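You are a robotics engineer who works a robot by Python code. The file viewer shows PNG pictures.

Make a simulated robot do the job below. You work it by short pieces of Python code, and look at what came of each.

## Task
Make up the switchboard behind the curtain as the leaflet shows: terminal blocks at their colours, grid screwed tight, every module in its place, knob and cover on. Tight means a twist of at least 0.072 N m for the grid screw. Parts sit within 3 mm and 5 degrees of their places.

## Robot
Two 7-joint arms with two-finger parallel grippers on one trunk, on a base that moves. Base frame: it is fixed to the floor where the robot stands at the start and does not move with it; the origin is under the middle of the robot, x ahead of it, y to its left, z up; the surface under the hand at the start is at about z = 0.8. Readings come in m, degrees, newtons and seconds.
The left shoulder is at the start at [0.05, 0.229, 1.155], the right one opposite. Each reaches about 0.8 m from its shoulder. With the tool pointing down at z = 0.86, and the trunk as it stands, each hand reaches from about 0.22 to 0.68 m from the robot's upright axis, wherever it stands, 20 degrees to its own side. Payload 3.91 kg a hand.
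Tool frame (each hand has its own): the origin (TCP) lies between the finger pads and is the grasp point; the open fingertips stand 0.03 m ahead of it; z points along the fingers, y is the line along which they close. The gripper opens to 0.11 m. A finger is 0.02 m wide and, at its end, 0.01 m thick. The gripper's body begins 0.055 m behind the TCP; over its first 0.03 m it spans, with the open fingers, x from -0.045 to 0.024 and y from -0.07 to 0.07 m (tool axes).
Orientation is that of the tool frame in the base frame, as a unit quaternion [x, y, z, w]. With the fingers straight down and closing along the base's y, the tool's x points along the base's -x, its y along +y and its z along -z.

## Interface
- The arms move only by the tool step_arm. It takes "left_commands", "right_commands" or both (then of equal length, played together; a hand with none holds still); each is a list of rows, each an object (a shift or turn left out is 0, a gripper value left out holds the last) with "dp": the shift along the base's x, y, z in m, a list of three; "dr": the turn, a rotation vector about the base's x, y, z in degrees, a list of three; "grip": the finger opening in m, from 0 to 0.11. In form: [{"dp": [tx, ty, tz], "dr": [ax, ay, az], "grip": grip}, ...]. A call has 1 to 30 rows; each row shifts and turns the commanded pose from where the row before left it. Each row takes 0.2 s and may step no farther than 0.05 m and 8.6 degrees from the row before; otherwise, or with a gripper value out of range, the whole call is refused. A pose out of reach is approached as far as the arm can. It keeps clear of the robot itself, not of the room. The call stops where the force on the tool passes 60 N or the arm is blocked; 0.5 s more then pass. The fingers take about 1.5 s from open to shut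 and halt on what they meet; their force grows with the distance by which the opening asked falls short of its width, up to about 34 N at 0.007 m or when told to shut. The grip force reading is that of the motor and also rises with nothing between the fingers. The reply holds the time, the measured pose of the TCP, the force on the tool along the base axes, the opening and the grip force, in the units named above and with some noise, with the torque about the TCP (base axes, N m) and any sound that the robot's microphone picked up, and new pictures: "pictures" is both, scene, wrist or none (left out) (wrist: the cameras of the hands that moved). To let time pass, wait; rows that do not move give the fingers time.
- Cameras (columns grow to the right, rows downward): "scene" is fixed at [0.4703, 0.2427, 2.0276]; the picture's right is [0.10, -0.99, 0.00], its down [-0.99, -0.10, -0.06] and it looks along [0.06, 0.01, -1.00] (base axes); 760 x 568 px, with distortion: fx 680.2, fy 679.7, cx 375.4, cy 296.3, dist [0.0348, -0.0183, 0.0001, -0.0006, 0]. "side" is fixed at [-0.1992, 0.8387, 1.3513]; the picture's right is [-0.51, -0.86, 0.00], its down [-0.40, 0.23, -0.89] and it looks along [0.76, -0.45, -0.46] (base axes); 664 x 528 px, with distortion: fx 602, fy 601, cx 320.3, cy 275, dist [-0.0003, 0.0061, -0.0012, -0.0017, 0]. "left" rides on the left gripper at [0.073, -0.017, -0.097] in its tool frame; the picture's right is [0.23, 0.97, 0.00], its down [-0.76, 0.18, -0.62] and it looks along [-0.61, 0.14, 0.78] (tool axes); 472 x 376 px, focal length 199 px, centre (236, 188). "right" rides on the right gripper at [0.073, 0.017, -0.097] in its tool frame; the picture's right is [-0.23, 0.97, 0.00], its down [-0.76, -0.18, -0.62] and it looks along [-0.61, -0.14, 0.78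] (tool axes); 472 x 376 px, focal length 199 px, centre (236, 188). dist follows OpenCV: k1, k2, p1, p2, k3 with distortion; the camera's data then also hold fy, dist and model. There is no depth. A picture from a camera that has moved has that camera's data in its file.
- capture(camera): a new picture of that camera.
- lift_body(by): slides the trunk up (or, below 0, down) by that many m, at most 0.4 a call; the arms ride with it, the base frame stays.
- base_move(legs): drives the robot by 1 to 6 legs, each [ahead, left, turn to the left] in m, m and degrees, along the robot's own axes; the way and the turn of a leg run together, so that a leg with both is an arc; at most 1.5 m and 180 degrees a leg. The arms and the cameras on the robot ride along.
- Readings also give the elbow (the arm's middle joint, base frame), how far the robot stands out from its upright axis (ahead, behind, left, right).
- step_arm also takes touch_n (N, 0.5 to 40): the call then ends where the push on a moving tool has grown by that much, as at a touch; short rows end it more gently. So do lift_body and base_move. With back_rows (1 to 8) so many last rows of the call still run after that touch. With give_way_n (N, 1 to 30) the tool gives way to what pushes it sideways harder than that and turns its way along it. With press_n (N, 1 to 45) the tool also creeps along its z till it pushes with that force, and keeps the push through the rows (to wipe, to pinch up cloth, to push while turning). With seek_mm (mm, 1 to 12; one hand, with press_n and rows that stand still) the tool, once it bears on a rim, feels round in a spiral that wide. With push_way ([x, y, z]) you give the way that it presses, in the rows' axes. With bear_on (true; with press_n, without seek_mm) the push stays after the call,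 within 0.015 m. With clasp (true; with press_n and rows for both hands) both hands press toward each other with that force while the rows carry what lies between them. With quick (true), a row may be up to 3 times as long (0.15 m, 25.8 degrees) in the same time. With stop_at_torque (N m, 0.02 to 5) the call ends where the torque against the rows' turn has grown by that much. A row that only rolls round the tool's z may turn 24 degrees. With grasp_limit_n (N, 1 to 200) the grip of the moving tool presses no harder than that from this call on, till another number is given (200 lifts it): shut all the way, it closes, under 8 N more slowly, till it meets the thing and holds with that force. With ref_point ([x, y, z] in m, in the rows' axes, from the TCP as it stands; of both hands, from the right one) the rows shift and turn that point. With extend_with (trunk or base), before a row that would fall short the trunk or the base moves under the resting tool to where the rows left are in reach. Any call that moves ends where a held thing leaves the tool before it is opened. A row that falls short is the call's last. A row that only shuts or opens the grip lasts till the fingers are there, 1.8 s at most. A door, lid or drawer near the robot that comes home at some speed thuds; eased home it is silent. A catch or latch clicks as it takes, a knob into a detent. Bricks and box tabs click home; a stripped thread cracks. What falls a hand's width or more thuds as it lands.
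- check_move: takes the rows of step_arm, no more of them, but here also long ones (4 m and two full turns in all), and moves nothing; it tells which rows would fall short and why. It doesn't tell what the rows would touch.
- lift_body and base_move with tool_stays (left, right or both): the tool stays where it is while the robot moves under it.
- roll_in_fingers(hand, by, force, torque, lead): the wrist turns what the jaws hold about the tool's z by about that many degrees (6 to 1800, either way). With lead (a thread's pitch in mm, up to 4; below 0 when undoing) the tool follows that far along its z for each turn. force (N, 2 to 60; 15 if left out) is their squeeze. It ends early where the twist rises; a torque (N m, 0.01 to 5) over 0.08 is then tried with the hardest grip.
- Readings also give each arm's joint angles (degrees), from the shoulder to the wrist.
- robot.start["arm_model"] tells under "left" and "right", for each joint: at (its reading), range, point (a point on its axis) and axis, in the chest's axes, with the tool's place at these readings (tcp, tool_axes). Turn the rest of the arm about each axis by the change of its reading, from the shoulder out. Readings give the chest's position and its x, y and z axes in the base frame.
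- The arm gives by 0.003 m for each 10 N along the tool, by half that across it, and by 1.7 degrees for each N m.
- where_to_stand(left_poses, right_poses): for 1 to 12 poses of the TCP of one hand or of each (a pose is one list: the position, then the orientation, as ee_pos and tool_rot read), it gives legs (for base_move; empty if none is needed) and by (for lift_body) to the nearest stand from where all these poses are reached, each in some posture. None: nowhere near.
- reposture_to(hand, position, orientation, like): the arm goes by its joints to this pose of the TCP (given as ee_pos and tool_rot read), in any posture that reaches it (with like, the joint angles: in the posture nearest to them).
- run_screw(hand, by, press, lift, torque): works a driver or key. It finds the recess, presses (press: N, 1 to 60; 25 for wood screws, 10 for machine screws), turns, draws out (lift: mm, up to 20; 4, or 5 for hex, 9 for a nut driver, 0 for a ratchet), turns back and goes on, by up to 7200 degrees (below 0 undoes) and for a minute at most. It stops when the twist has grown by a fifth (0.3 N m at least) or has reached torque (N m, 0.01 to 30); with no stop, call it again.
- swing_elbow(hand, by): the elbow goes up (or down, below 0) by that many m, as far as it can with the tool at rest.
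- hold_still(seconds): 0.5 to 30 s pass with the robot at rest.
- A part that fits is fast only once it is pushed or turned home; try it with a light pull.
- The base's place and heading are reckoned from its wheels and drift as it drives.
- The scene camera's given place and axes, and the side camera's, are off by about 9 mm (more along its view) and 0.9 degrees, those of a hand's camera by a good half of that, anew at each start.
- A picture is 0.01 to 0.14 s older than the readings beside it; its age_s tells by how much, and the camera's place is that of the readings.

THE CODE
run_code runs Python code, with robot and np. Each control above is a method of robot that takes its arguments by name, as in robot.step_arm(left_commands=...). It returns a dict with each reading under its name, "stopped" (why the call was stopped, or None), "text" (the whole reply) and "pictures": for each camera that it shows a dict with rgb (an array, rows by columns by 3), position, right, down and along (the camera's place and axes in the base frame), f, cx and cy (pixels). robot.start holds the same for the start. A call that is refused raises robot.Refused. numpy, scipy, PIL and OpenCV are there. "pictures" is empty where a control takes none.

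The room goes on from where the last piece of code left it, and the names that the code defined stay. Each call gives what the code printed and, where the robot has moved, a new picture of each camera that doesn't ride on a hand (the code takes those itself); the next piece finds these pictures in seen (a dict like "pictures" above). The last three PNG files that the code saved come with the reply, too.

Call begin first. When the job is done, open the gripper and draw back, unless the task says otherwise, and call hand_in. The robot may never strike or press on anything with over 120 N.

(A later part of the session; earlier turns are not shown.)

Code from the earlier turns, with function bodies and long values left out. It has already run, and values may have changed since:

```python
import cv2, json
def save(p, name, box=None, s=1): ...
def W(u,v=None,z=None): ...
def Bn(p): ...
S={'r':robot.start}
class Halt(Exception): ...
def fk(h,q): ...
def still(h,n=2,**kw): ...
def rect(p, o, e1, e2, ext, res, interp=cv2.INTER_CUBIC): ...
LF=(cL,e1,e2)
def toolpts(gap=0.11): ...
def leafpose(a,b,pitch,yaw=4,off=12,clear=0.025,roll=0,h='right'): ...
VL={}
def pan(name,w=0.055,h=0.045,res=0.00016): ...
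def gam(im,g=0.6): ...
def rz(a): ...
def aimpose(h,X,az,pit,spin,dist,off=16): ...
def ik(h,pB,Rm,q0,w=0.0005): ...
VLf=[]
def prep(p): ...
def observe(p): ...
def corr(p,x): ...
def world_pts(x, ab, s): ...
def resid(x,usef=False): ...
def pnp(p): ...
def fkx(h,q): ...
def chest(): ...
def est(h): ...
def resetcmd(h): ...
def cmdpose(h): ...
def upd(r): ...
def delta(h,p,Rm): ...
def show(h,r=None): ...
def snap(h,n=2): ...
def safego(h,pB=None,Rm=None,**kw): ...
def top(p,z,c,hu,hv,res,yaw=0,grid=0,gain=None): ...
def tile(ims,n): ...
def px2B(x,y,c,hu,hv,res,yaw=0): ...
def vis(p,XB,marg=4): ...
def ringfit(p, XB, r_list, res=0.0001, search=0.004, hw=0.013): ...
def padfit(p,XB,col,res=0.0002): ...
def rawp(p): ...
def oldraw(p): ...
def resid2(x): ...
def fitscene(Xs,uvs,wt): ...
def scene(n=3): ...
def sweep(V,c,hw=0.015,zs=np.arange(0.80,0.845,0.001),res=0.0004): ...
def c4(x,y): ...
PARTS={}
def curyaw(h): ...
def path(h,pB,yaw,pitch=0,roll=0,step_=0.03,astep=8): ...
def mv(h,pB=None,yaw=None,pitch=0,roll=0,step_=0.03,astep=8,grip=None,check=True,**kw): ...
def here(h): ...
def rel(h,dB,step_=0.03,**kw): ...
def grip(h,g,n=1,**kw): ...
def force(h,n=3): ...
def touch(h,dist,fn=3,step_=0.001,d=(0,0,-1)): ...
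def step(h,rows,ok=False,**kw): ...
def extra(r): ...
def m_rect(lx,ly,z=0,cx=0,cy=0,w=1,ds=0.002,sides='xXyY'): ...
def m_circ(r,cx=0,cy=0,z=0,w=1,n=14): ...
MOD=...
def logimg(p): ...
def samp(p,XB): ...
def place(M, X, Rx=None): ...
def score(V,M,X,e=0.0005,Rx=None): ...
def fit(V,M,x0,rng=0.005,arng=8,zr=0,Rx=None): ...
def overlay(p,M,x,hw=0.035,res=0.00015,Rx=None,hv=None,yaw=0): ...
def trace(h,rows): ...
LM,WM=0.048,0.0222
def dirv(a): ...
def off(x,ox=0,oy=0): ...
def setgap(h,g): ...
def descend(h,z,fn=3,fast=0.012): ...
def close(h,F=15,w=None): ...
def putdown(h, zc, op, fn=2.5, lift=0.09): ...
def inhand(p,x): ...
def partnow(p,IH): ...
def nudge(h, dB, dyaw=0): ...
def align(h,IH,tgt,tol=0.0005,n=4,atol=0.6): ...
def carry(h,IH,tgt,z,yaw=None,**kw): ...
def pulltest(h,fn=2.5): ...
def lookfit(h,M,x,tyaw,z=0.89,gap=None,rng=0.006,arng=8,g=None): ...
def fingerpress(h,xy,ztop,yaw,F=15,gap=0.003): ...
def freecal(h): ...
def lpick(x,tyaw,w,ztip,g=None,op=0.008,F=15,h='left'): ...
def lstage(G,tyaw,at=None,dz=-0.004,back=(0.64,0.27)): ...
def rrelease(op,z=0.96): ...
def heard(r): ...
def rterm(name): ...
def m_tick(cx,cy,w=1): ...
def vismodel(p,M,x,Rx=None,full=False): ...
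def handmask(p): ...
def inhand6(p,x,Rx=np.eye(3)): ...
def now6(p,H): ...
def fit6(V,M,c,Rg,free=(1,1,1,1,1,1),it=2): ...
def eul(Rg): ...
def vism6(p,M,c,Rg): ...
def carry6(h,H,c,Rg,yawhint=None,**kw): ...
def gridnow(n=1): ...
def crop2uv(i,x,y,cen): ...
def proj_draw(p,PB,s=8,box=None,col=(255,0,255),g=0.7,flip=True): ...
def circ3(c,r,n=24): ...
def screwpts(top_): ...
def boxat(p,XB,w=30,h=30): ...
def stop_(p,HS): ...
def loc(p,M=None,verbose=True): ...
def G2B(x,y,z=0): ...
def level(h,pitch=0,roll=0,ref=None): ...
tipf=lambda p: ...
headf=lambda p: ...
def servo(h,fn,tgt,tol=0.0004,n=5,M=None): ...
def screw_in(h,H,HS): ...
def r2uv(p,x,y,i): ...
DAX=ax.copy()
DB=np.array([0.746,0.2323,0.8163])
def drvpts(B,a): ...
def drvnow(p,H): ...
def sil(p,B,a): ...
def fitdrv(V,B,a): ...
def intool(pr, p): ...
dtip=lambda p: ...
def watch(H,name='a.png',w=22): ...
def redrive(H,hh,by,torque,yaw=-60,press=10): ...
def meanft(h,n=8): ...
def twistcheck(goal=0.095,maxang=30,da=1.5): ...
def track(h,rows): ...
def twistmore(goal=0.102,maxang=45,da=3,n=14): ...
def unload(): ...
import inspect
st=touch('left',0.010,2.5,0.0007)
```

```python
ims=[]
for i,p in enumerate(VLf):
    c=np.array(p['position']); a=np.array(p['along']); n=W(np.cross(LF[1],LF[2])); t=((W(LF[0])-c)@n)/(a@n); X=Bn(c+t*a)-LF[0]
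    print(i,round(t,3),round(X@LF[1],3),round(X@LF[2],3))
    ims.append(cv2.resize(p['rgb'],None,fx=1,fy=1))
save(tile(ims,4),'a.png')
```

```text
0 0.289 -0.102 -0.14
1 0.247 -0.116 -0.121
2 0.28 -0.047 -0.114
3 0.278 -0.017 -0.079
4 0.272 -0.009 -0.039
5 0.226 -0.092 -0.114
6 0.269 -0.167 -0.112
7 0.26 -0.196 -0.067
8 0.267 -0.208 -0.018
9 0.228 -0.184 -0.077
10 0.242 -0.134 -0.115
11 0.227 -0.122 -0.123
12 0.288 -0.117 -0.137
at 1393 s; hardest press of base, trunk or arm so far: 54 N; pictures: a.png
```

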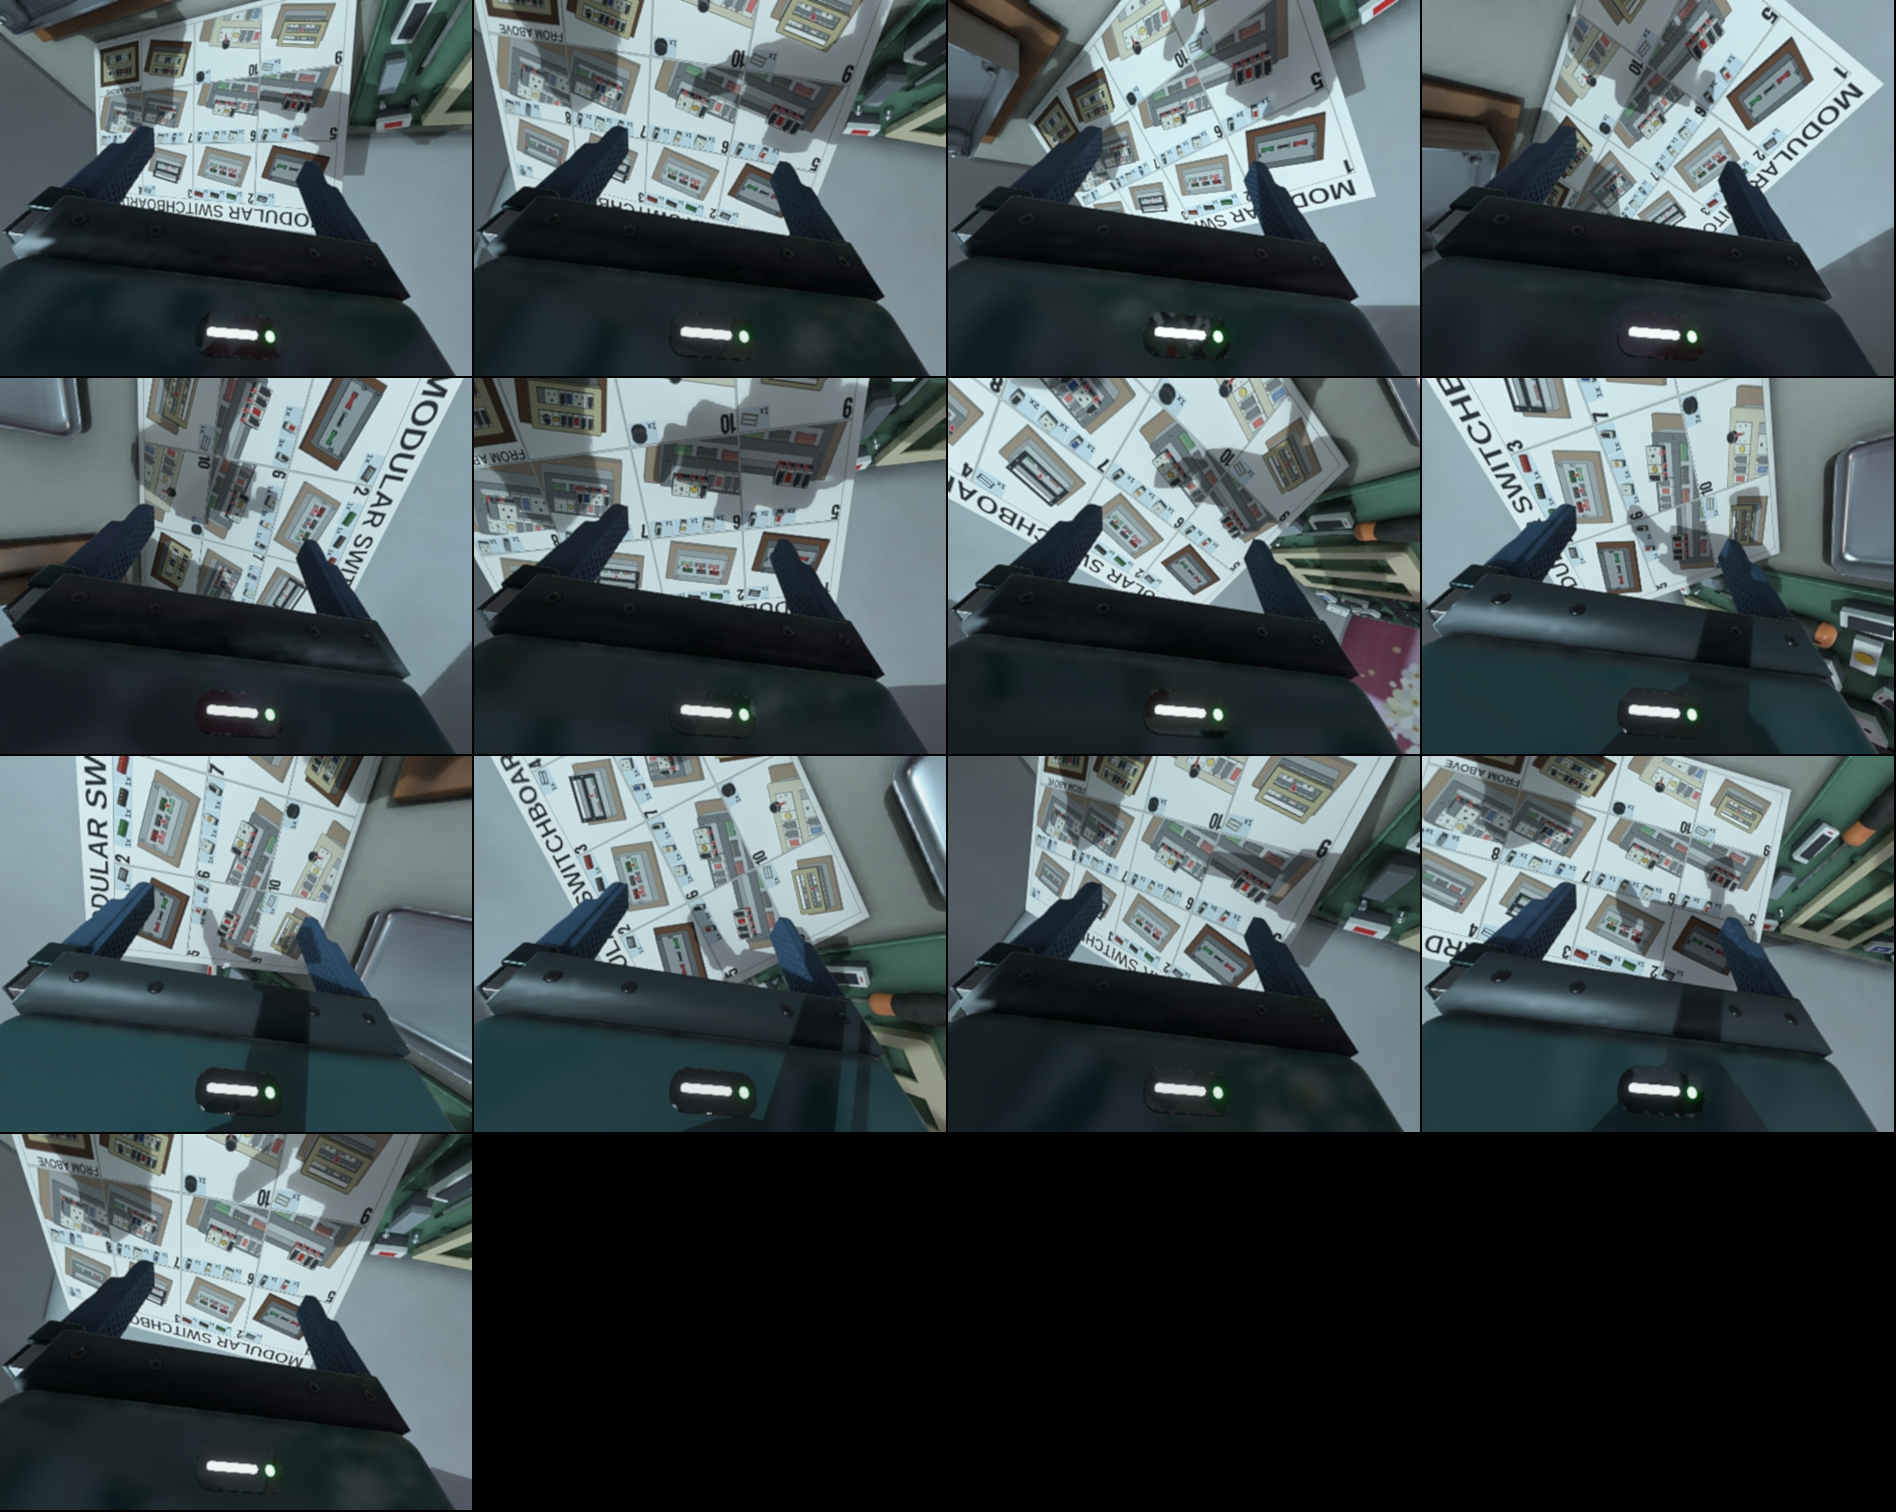

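```python
print(type(VL), list(VL.keys()) if isinstance(VL,dict) else len(VL))
Vs=list(VL.values()) if isinstance(VL,dict) else VL
ims=[]
for p in Vs:
    if isinstance(p,(list,tuple)): p=p[0]
    ims.append(cv2.resize(gam(p['rgb'][:230,40:430],0.8)[::-1,::-1],None,fx=2.4,fy=2.4,interpolation=cv2.INTER_CUBIC))
save(tile(ims[:6],2),'a.png')
if len(ims)>6: save(tile(ims[6:12],2),'b.png')
```

```text
<class 'dict'> ['8', 'above', 'fin', '10', '6', '5', '2', '3', '4', '7']
at 1393 s; hardest press of base, trunk or arm so far: 54 N; pictures: a.png, b.png
```

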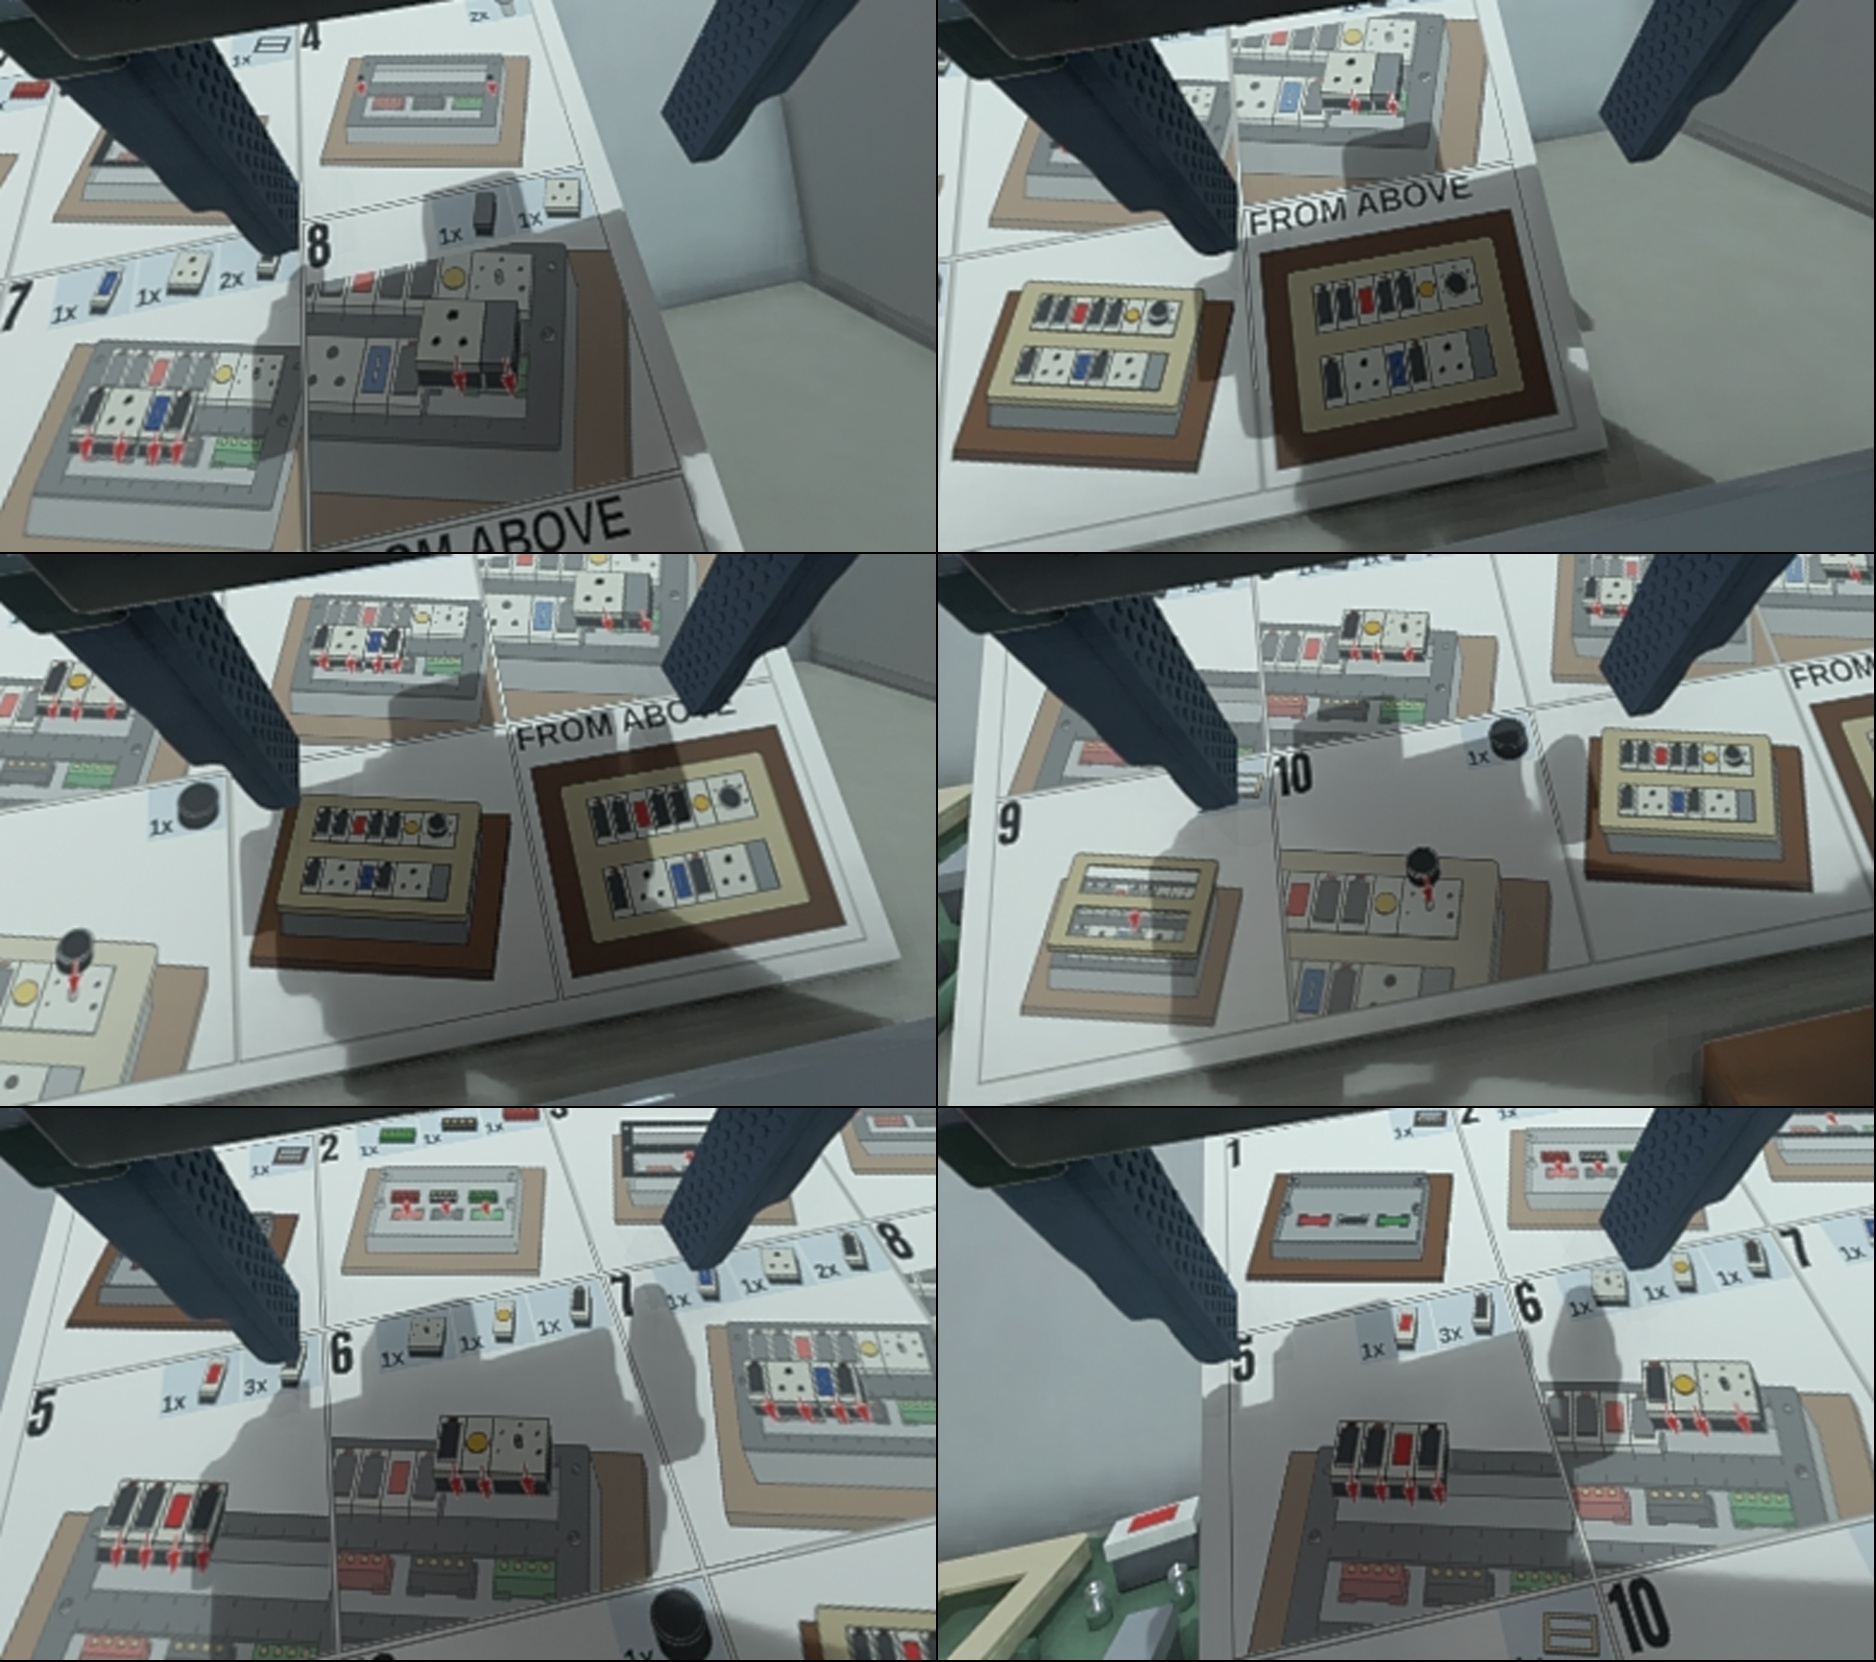

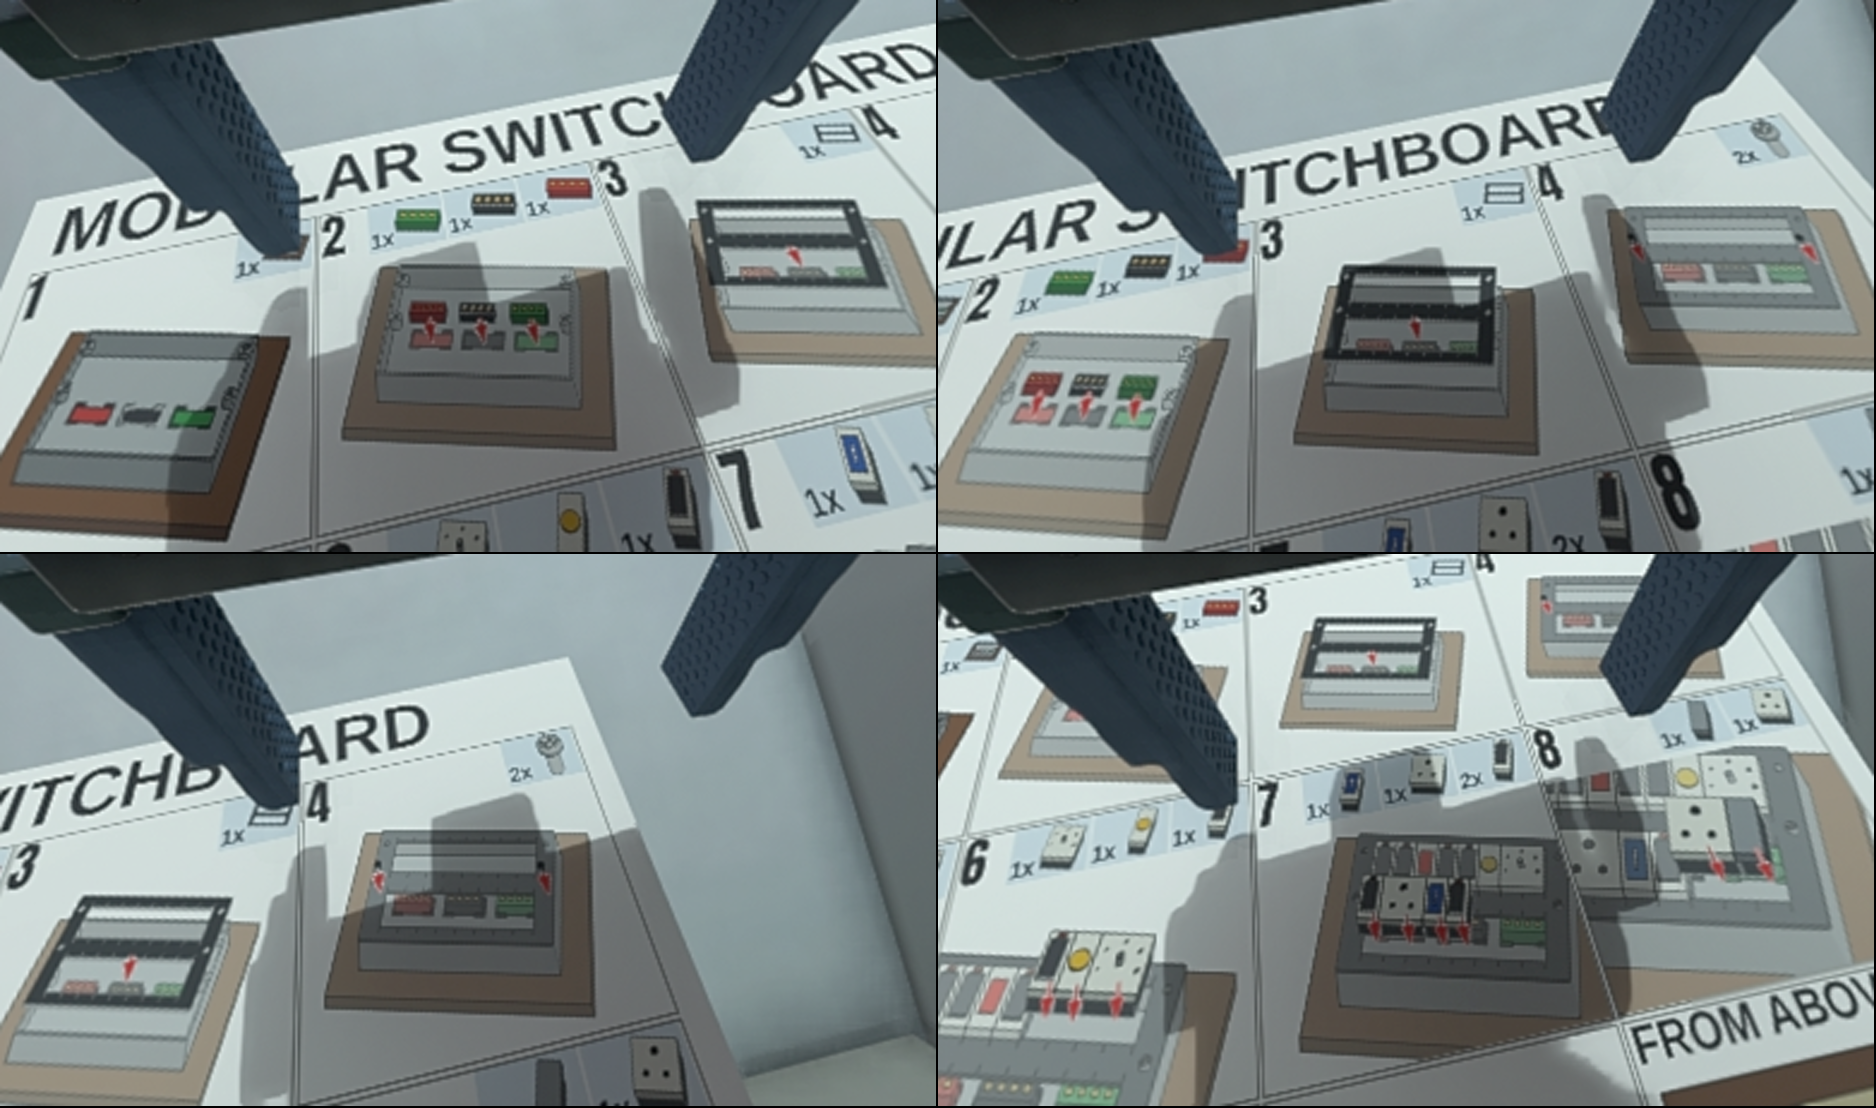

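```python
PT={'swC':['switch',[0.7516,0.182,0.836,172]],'swD':['switch',[0.6465,0.301,0.836,-73]],'swE':['switch',[0.611,0.184,0.836,181]],'swF':['switch',[0.574,0.300,0.836,-19]],
'yellow':['yellow',[0.6115,0.235,0.836,89]],'reg':['reg',[0.549,0.240,0.836,-124]],'sock2':['socket',[0.589,0.359,0.836,200]],'grey':['grey',[0.825,0.185,0.836,2]],'red':['red',[0.921,0.216,0.836,101]],
'swA':['switch',[0.8445,0.527,0.836,17]],'swB':['switch',[0.842,0.469,0.836,155]],'blue':['blue',[0.903,0.464,0.836,100]],'sock1':['socket',[0.917,0.549,0.836,-35]]}
mv('left',[0.73,0.233,0.95],-182,grip=0.11); mv('left',[0.60,0.20,0.95],-90); still('left'); va=snap('left',3)
mv('left',[0.60,0.28,0.95],-90); still('left'); vb=snap('left',3)
mv('left',[0.62,0.30,0.95],0); still('left'); vc=snap('left',3); show('left')
mv('left',[0.62,0.22,0.95],0); still('left'); vd=snap('left',3)
VN=[va,vb,vc,vd]
save(tile([top(p,0.836,[0.59,0.27],0.10,0.135,0.0003,gain=0.7) for p in VN],2),'a.png')
```

```text
left B [0.6197 0.3001 0.9498] ypr [ 0.1 -0.2 -0. ] gap 0.1097 gf 0.1 F [ 0.3 -0.3  0.4] T [0.   0.02 0.  ] elb [0.5  0.57 1.19] q [67, 84, -82, 130, 79, -80, 69] ch 1.2131
at 1404 s; hardest press of base, trunk or arm so far: 54 N; pictures: scene, side, a.png
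```

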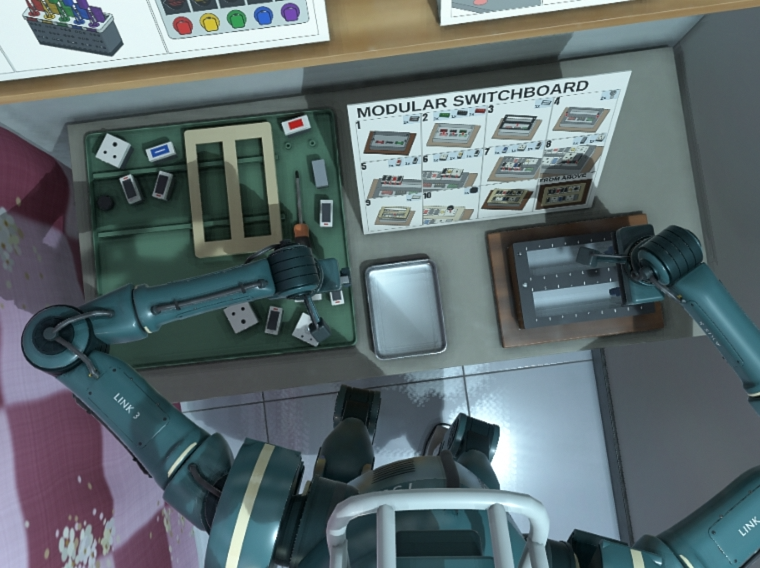

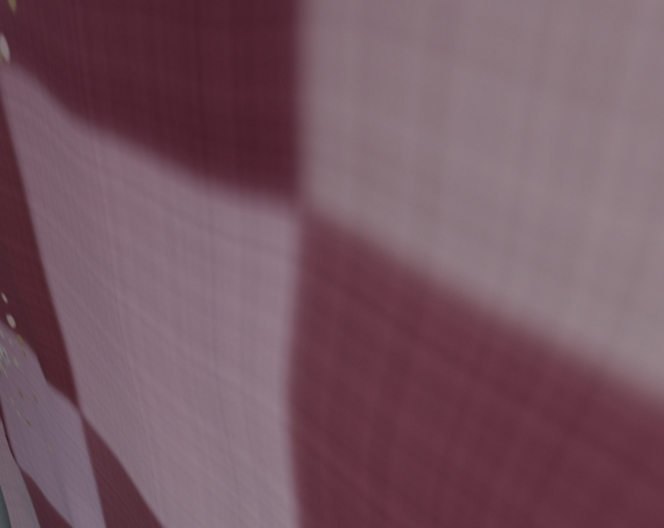

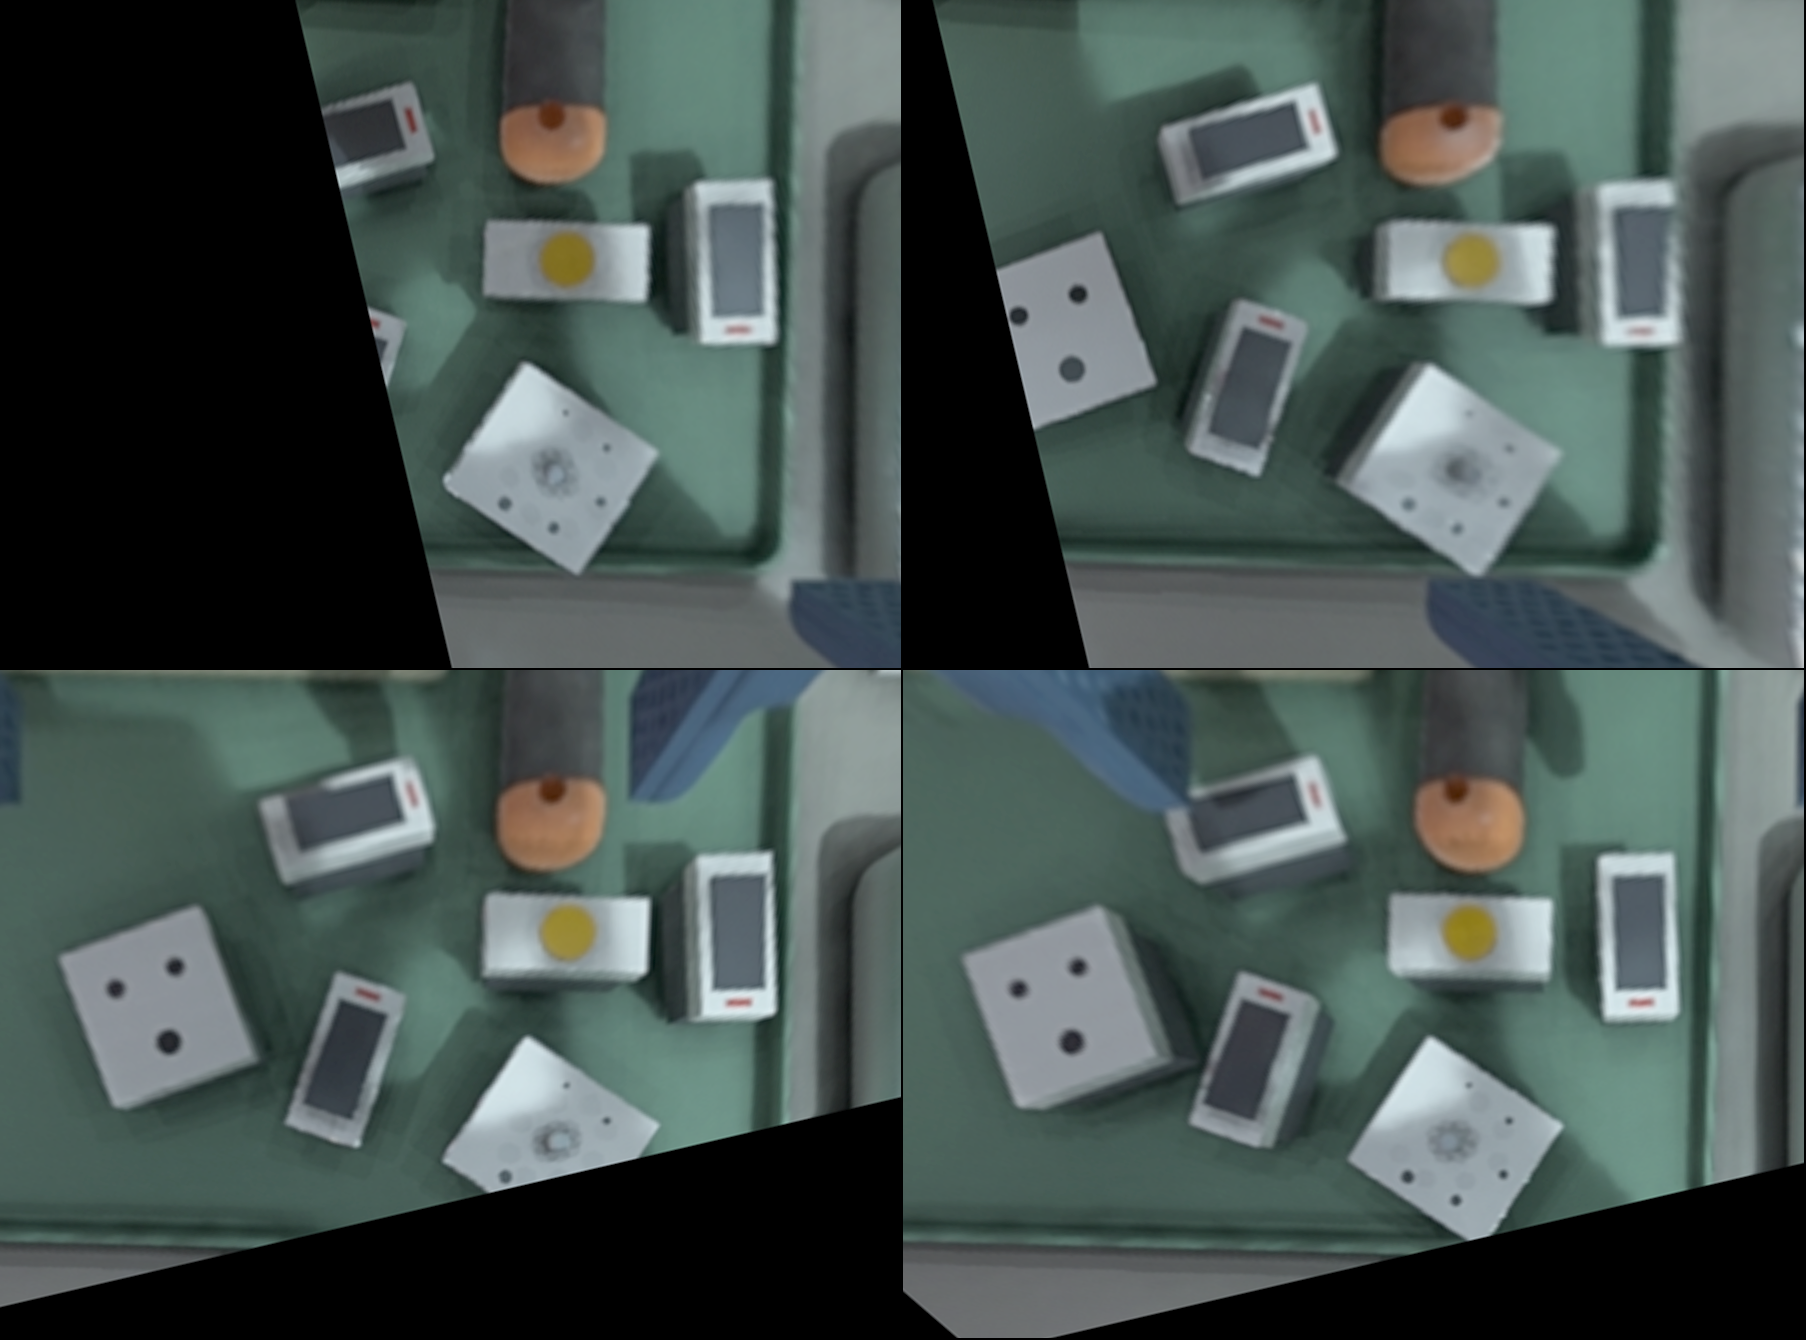

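```python
def visible(p,M,x): return len(vismodel(p,M,x))>0.97*len(M)
ims=[]
for n in ['swD','swE','swF','yellow','reg','sock2']:
    M=MOD[PT[n][0]]; x=np.array(PT[n][1],float); V=[p for p in VN if visible(p,M,x)]
    x,s=fit(V,M,x,0.004,6,0.0015); PT[n][1]=x; print(n,len(V),np.round(x,4),round(s,2)); ims.append(overlay(V[0],M,x,0.04,0.00015))
save(tile(ims,3),'a.png')
def rectpts(c,yaw,lx,ly):
    return np.array([c[:2]+a*lx/2*dirv(yaw)+b*ly/2*dirv(yaw+90) for a,b in ((1,1),(-1,1),(-1,-1),(1,-1))])
def pdist(A,B):
    def d(P,Q):
        return min(-cv2.pointPolygonTest((Q*1e3).astype(np.float32),(float(x*1e3),float(y*1e3)),True) for a,b in zip(P,np.roll(P,1,0)) for x,y in np.linspace(a,b,8))
    return min(d(A,B),d(B,A))
WID=lambda m: 0.0447 if m in('socket','reg') else 0.0222
OBST={'drv':rectpts(np.array([0.692,0.2345]),-2.7,0.105,0.034),'cover':rectpts(np.array([0.82,0.345]),-2,0.235,0.16),'knob':rectpts(np.array([0.83,0.58]),0,0.03,0.03)}
def clearance(n,tyaw,gap,g=None):
    x=np.array(PT[n][1]); g=x[:2] if g is None else g; best=(99,None)
    O=dict(OBST); O.update({k:rectpts(np.array(v[1]),v[1][3],0.048,WID(v[0])) for k,v in PT.items() if k!=n})
    for s in (-1,1):
        Fp=rectpts(g+s*(gap/2+0.005)*dirv(tyaw+90),tyaw,0.020,0.010)
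        for k,Q in O.items():
            if np.linalg.norm(Q.mean(0)-g)<0.2: best=min(best,(round(pdist(Fp,Q),1),k))
    return best
for n,(m,x) in PT.items(): print(n,round(x[3]),'across',clearance(n,x[3],WID(m)+0.010),'along',clearance(n,x[3]+90,0.058))
```

```text
swD 2 [  0.6471   0.3013   0.8364 -73.7   ] 1.4
swE 4 [  0.611    0.1843   0.8362 181.7   ] 1.63
swF 3 [  0.5734   0.3013   0.8363 -18.5   ] 1.46
yellow 4 [ 0.6113  0.2351  0.8365 88.2   ] 1.46
reg 1 [   0.5494    0.2396    0.8379 -123.5   ] 1.64
sock2 2 [  0.5888   0.3579   0.8368 200.3   ] 1.61
swC 172 across (6.0, 'drv') along (9.3, 'grey')
swD -74 across (19.6, 'swF') along (7.5, 'drv')
swE 182 across (0.1, 'yellow') along (22.0, 'reg')
swF -18 across (0.0, 'sock2') along (20.2, 'yellow')
yellow 88 across (1.9, 'drv') along (0.1, 'swE')
reg -124 across (13.9, 'yellow') along (14.8, 'swF')
sock2 200 across (12.1, 'swF') along (15.6, 'swF')
grey 2 across (39.1, 'swC') along (8.9, 'swC')
red 101 across (31.5, 'cover') along (5.1, 'cover')
swA 17 across (10.2, 'knob') along (4.4, 'sock1')
swB 155 across (16.8, 'cover') along (10.4, 'blue')
blue 100 across (7.1, 'swB') along (1.6, 'cover')
sock1 -35 across (16.7, 'swA') along (23.9, 'swA')
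at 1404 s; hardest press of base, trunk or arm so far: 54 N; pictures: a.png
```

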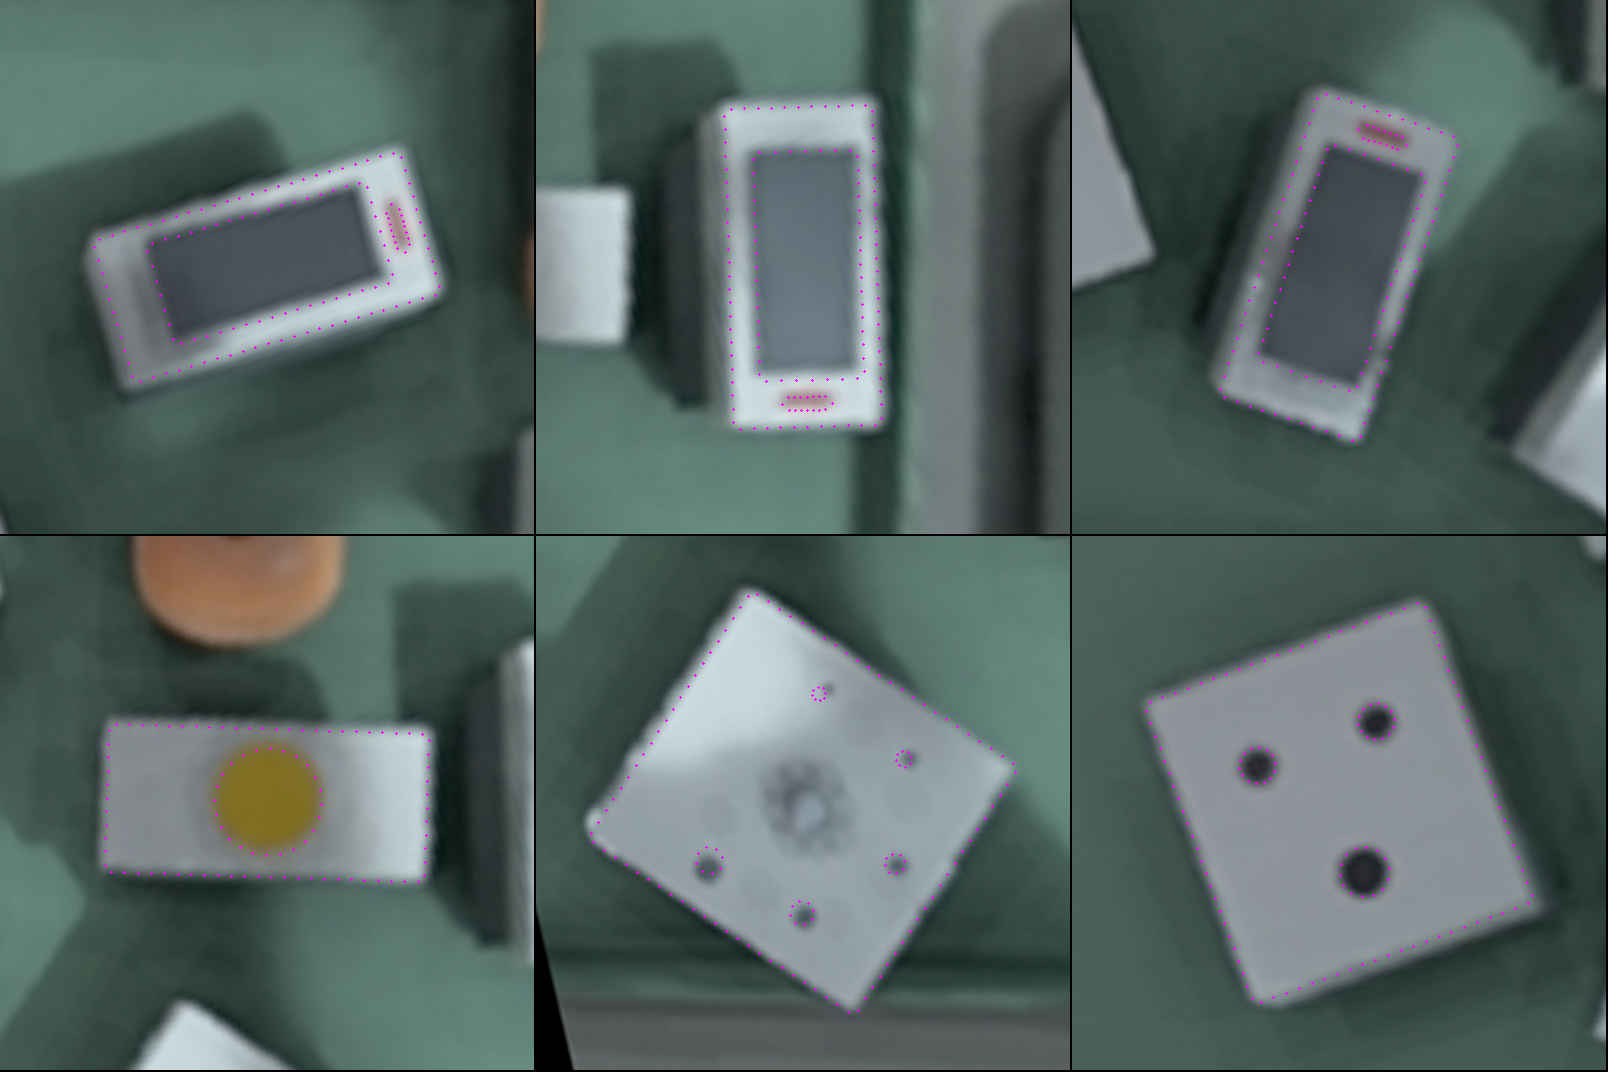

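```python
STG=np.array([0.57,-0.048])
def lmod(n,tyaw0,ps=0,F=15,zl=0.885,stage=True,via=None):
    m,x=PT[n]; M=MOD[m]; x=np.array(x,float); x[2]=0.8363
    k=np.round((tyaw0-x[3])/90); tyaw=x[3]+90*k; w=0.048 if k%2 else WID(m)
    print(n,'tyaw',round(tyaw,1),'w',w,'clear',clearance(n,tyaw,w+0.010))
    if via is not None: mv('left',via[0],via[1],step_=0.025)
    mv('left',[*x[:2],0.93],tyaw,step_=0.025,grip=w+0.010); mv('left',[*x[:2],zl],tyaw,step_=0.02); setgap('left',w+0.010); still('left')
    p=snap('left'); Mv=vismodel(p,M,x); x2,s=fit(p,Mv,x,0.004,6); print('fit',np.round(x2,4),round(s,2),'n',len(Mv),len(M),'moved mm',np.round((x2-x)[:2]*1e3,1))
    S['iml']=overlay(p,M,x2,0.04,0.00018)
    if s<1.15 or np.linalg.norm((x2-x)[:2])>0.0045: save(S['iml'],'a.png'); raise Halt('poor fit')
    if m in('switch',):
        d=[samp(p,np.r_[off(x2,sg*0.0198),x2[2]][None])[0] for sg in (1,-1)]; rd=[a[0]-(a[1]+a[2])/2 for a in d]; print('red',np.round(rd,2))
        if rd[0]<rd[1]+0.5: save(S['iml'],'a.png'); raise Halt('mark')
    PT[n][1]=x2; tyaw=x2[3]+90*k
    G=lpick(x2,tyaw,w,0.826,op=0.010,F=F); G['n']=n; G['m']=m; S['G']=G; del PT[n]
    if stage: return lput(G,ps)
    return G
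def lput(G,ps=0):
    ty=ps-G['dy']; ty=ty+360*np.round((-60-ty)/360)
    S['ps']=lstage(G,ty); return S['ps']
print(lmod('swF',-108))
mv('right',[*STG,0.95],-90,grip=0.058); mv('right',[*STG,0.885],-90); still('right')
p=snap('right',3); M=MOD['switch']; x0=np.r_[STG,0.8323,0]; xr,s=fit(p,vismodel(p,M,x0),x0,0.004,6); print(xr,s)
save(tile([S['iml'],overlay(p,M,xr,0.04,0.00018)],2),'a.png'); save(proj_draw(p,place(M,xr)[0],10,boxat(p,xr[:3]-[0,0,0.012],60,50)),'b.png'); pS1=p
```

```text
swF tyaw -108.5 w 0.048 clear (20.2, 'yellow')
fit [  0.5738   0.3012   0.8363 -18.3   ] 1.36 n 136 136 moved mm [ 0.4 -0.1]
red [ 0.92 -0.8 ]
closed gap 0.0473 gf 12.2 F [ 0.2 -0.1 -0. ]
held gap 0.0473
   >> stopped in row 9 (left hand): touch
put down at 0.852 expected 0.8516 touch True
0.0
[ 0.5708 -0.0479  0.8323 -0.5   ] 1.5667361448286101
at 1432 s; hardest press of base, trunk or arm so far: 54 N; pictures: scene, side, a.png, b.png
```

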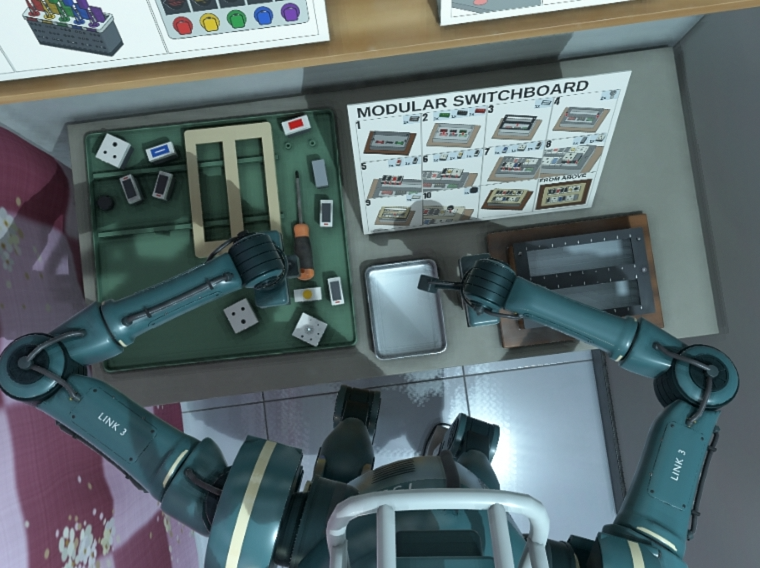

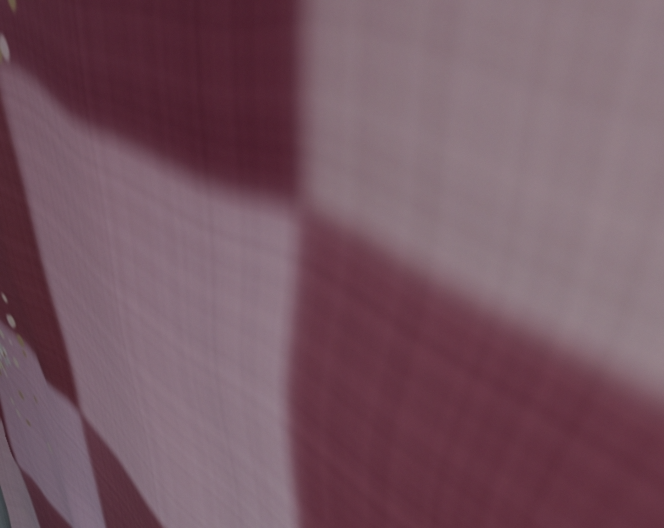

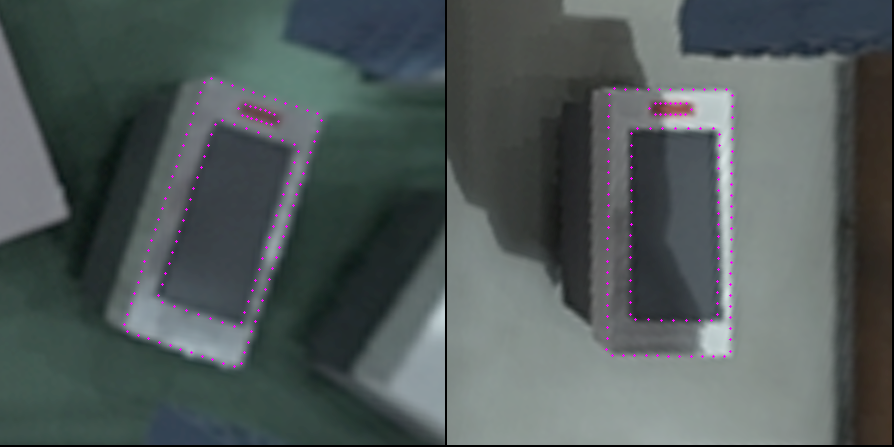

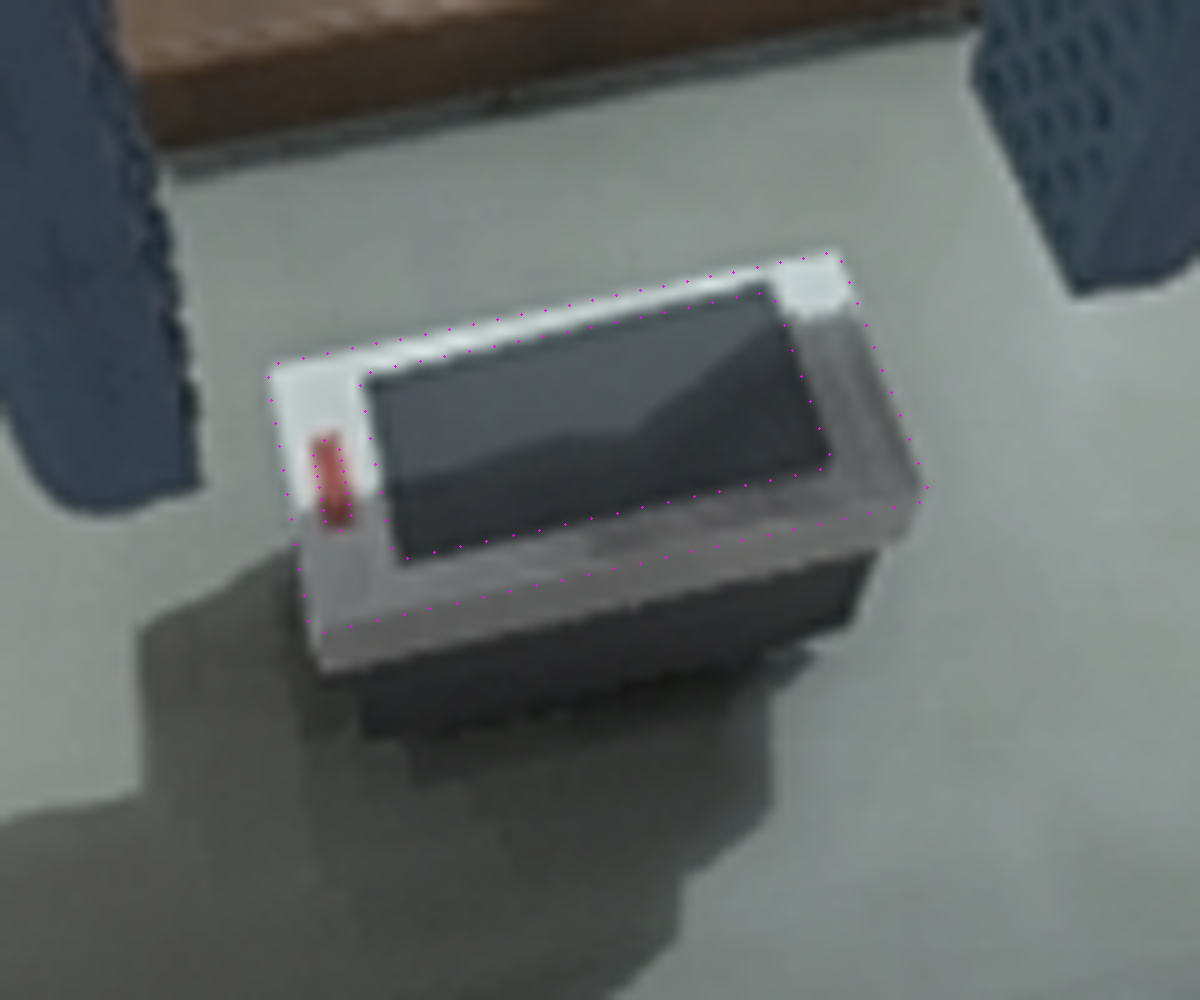

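```python
mv('right',[0.57,-0.005,0.885],-90,grip=0.11); still('right'); pS2=snap('right',3)
mv('right',[0.57,-0.03,0.93],-90); mv('right',[0.535,-0.048,0.93],0); mv('right',[0.535,-0.048,0.89],0); still('right'); show('right'); pS3=snap('right',3)
mv('right',[0.535,-0.048,0.93],0); mv('right',[*STG,0.93],-90,grip=0.058)
xx,s=fit([pS1,pS2,pS3],M,xr,0.002,2,0.0015); print(xx,s)
def vplane(p,x,side,d,res=0.0001):
    # picture of the vertical plane at distance d from the part's middle, on the side given (deg from the part's x)
    n=np.r_[dirv(x[3]+side),0]; e=np.r_[dirv(x[3]+side+90),0]
    im=gam(rect(p,x[:3]+n*d,e,[0,0,-1],(-0.03,0.03,-0.006,0.040),res),0.6).copy()
    for k in range(-30,31,2): im[::(3 if k%10==0 else 12),min(599,int(round((k+30)*10)))]=(255,255,0)
    for k in range(-6,40,2): im[int(round((k+6)*10)),::(3 if k%10==0 else 12)]=(255,255,0)
    return im
xa=fit(pS2,M,xx,0.002,2)[0]; xb=fit(pS3,M,xx,0.002,2)[0]; print(xa,xb)
save(tile([vplane(pS2,xa,90,0.0111),vplane(pS2,xa,90,0.010),vplane(pS3,xb,180,0.024),vplane(pS3,xb,180,0.021)],2),'a.png',s=1.4)
```

```text
right B [ 0.5357 -0.0486  0.891 ] ypr [ 0.  -0.3  0. ] gap 0.1101 gf 0.0 F [ 0.  -0.7 -0.1] T [-0.01  0.01  0.  ] elb [ 0.39 -0.31  1.14] q [77, 19, -101, 104, -105, 79, -115] ch 1.213
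[ 0.5707 -0.048   0.8325 -0.2   ] 1.6749366777463972
[ 0.5707 -0.0482  0.8325 -0.2   ] [ 0.5705 -0.048   0.8325 -0.2   ]
at 1442 s; hardest press of base, trunk or arm so far: 54 N; pictures: scene, side, a.png
```

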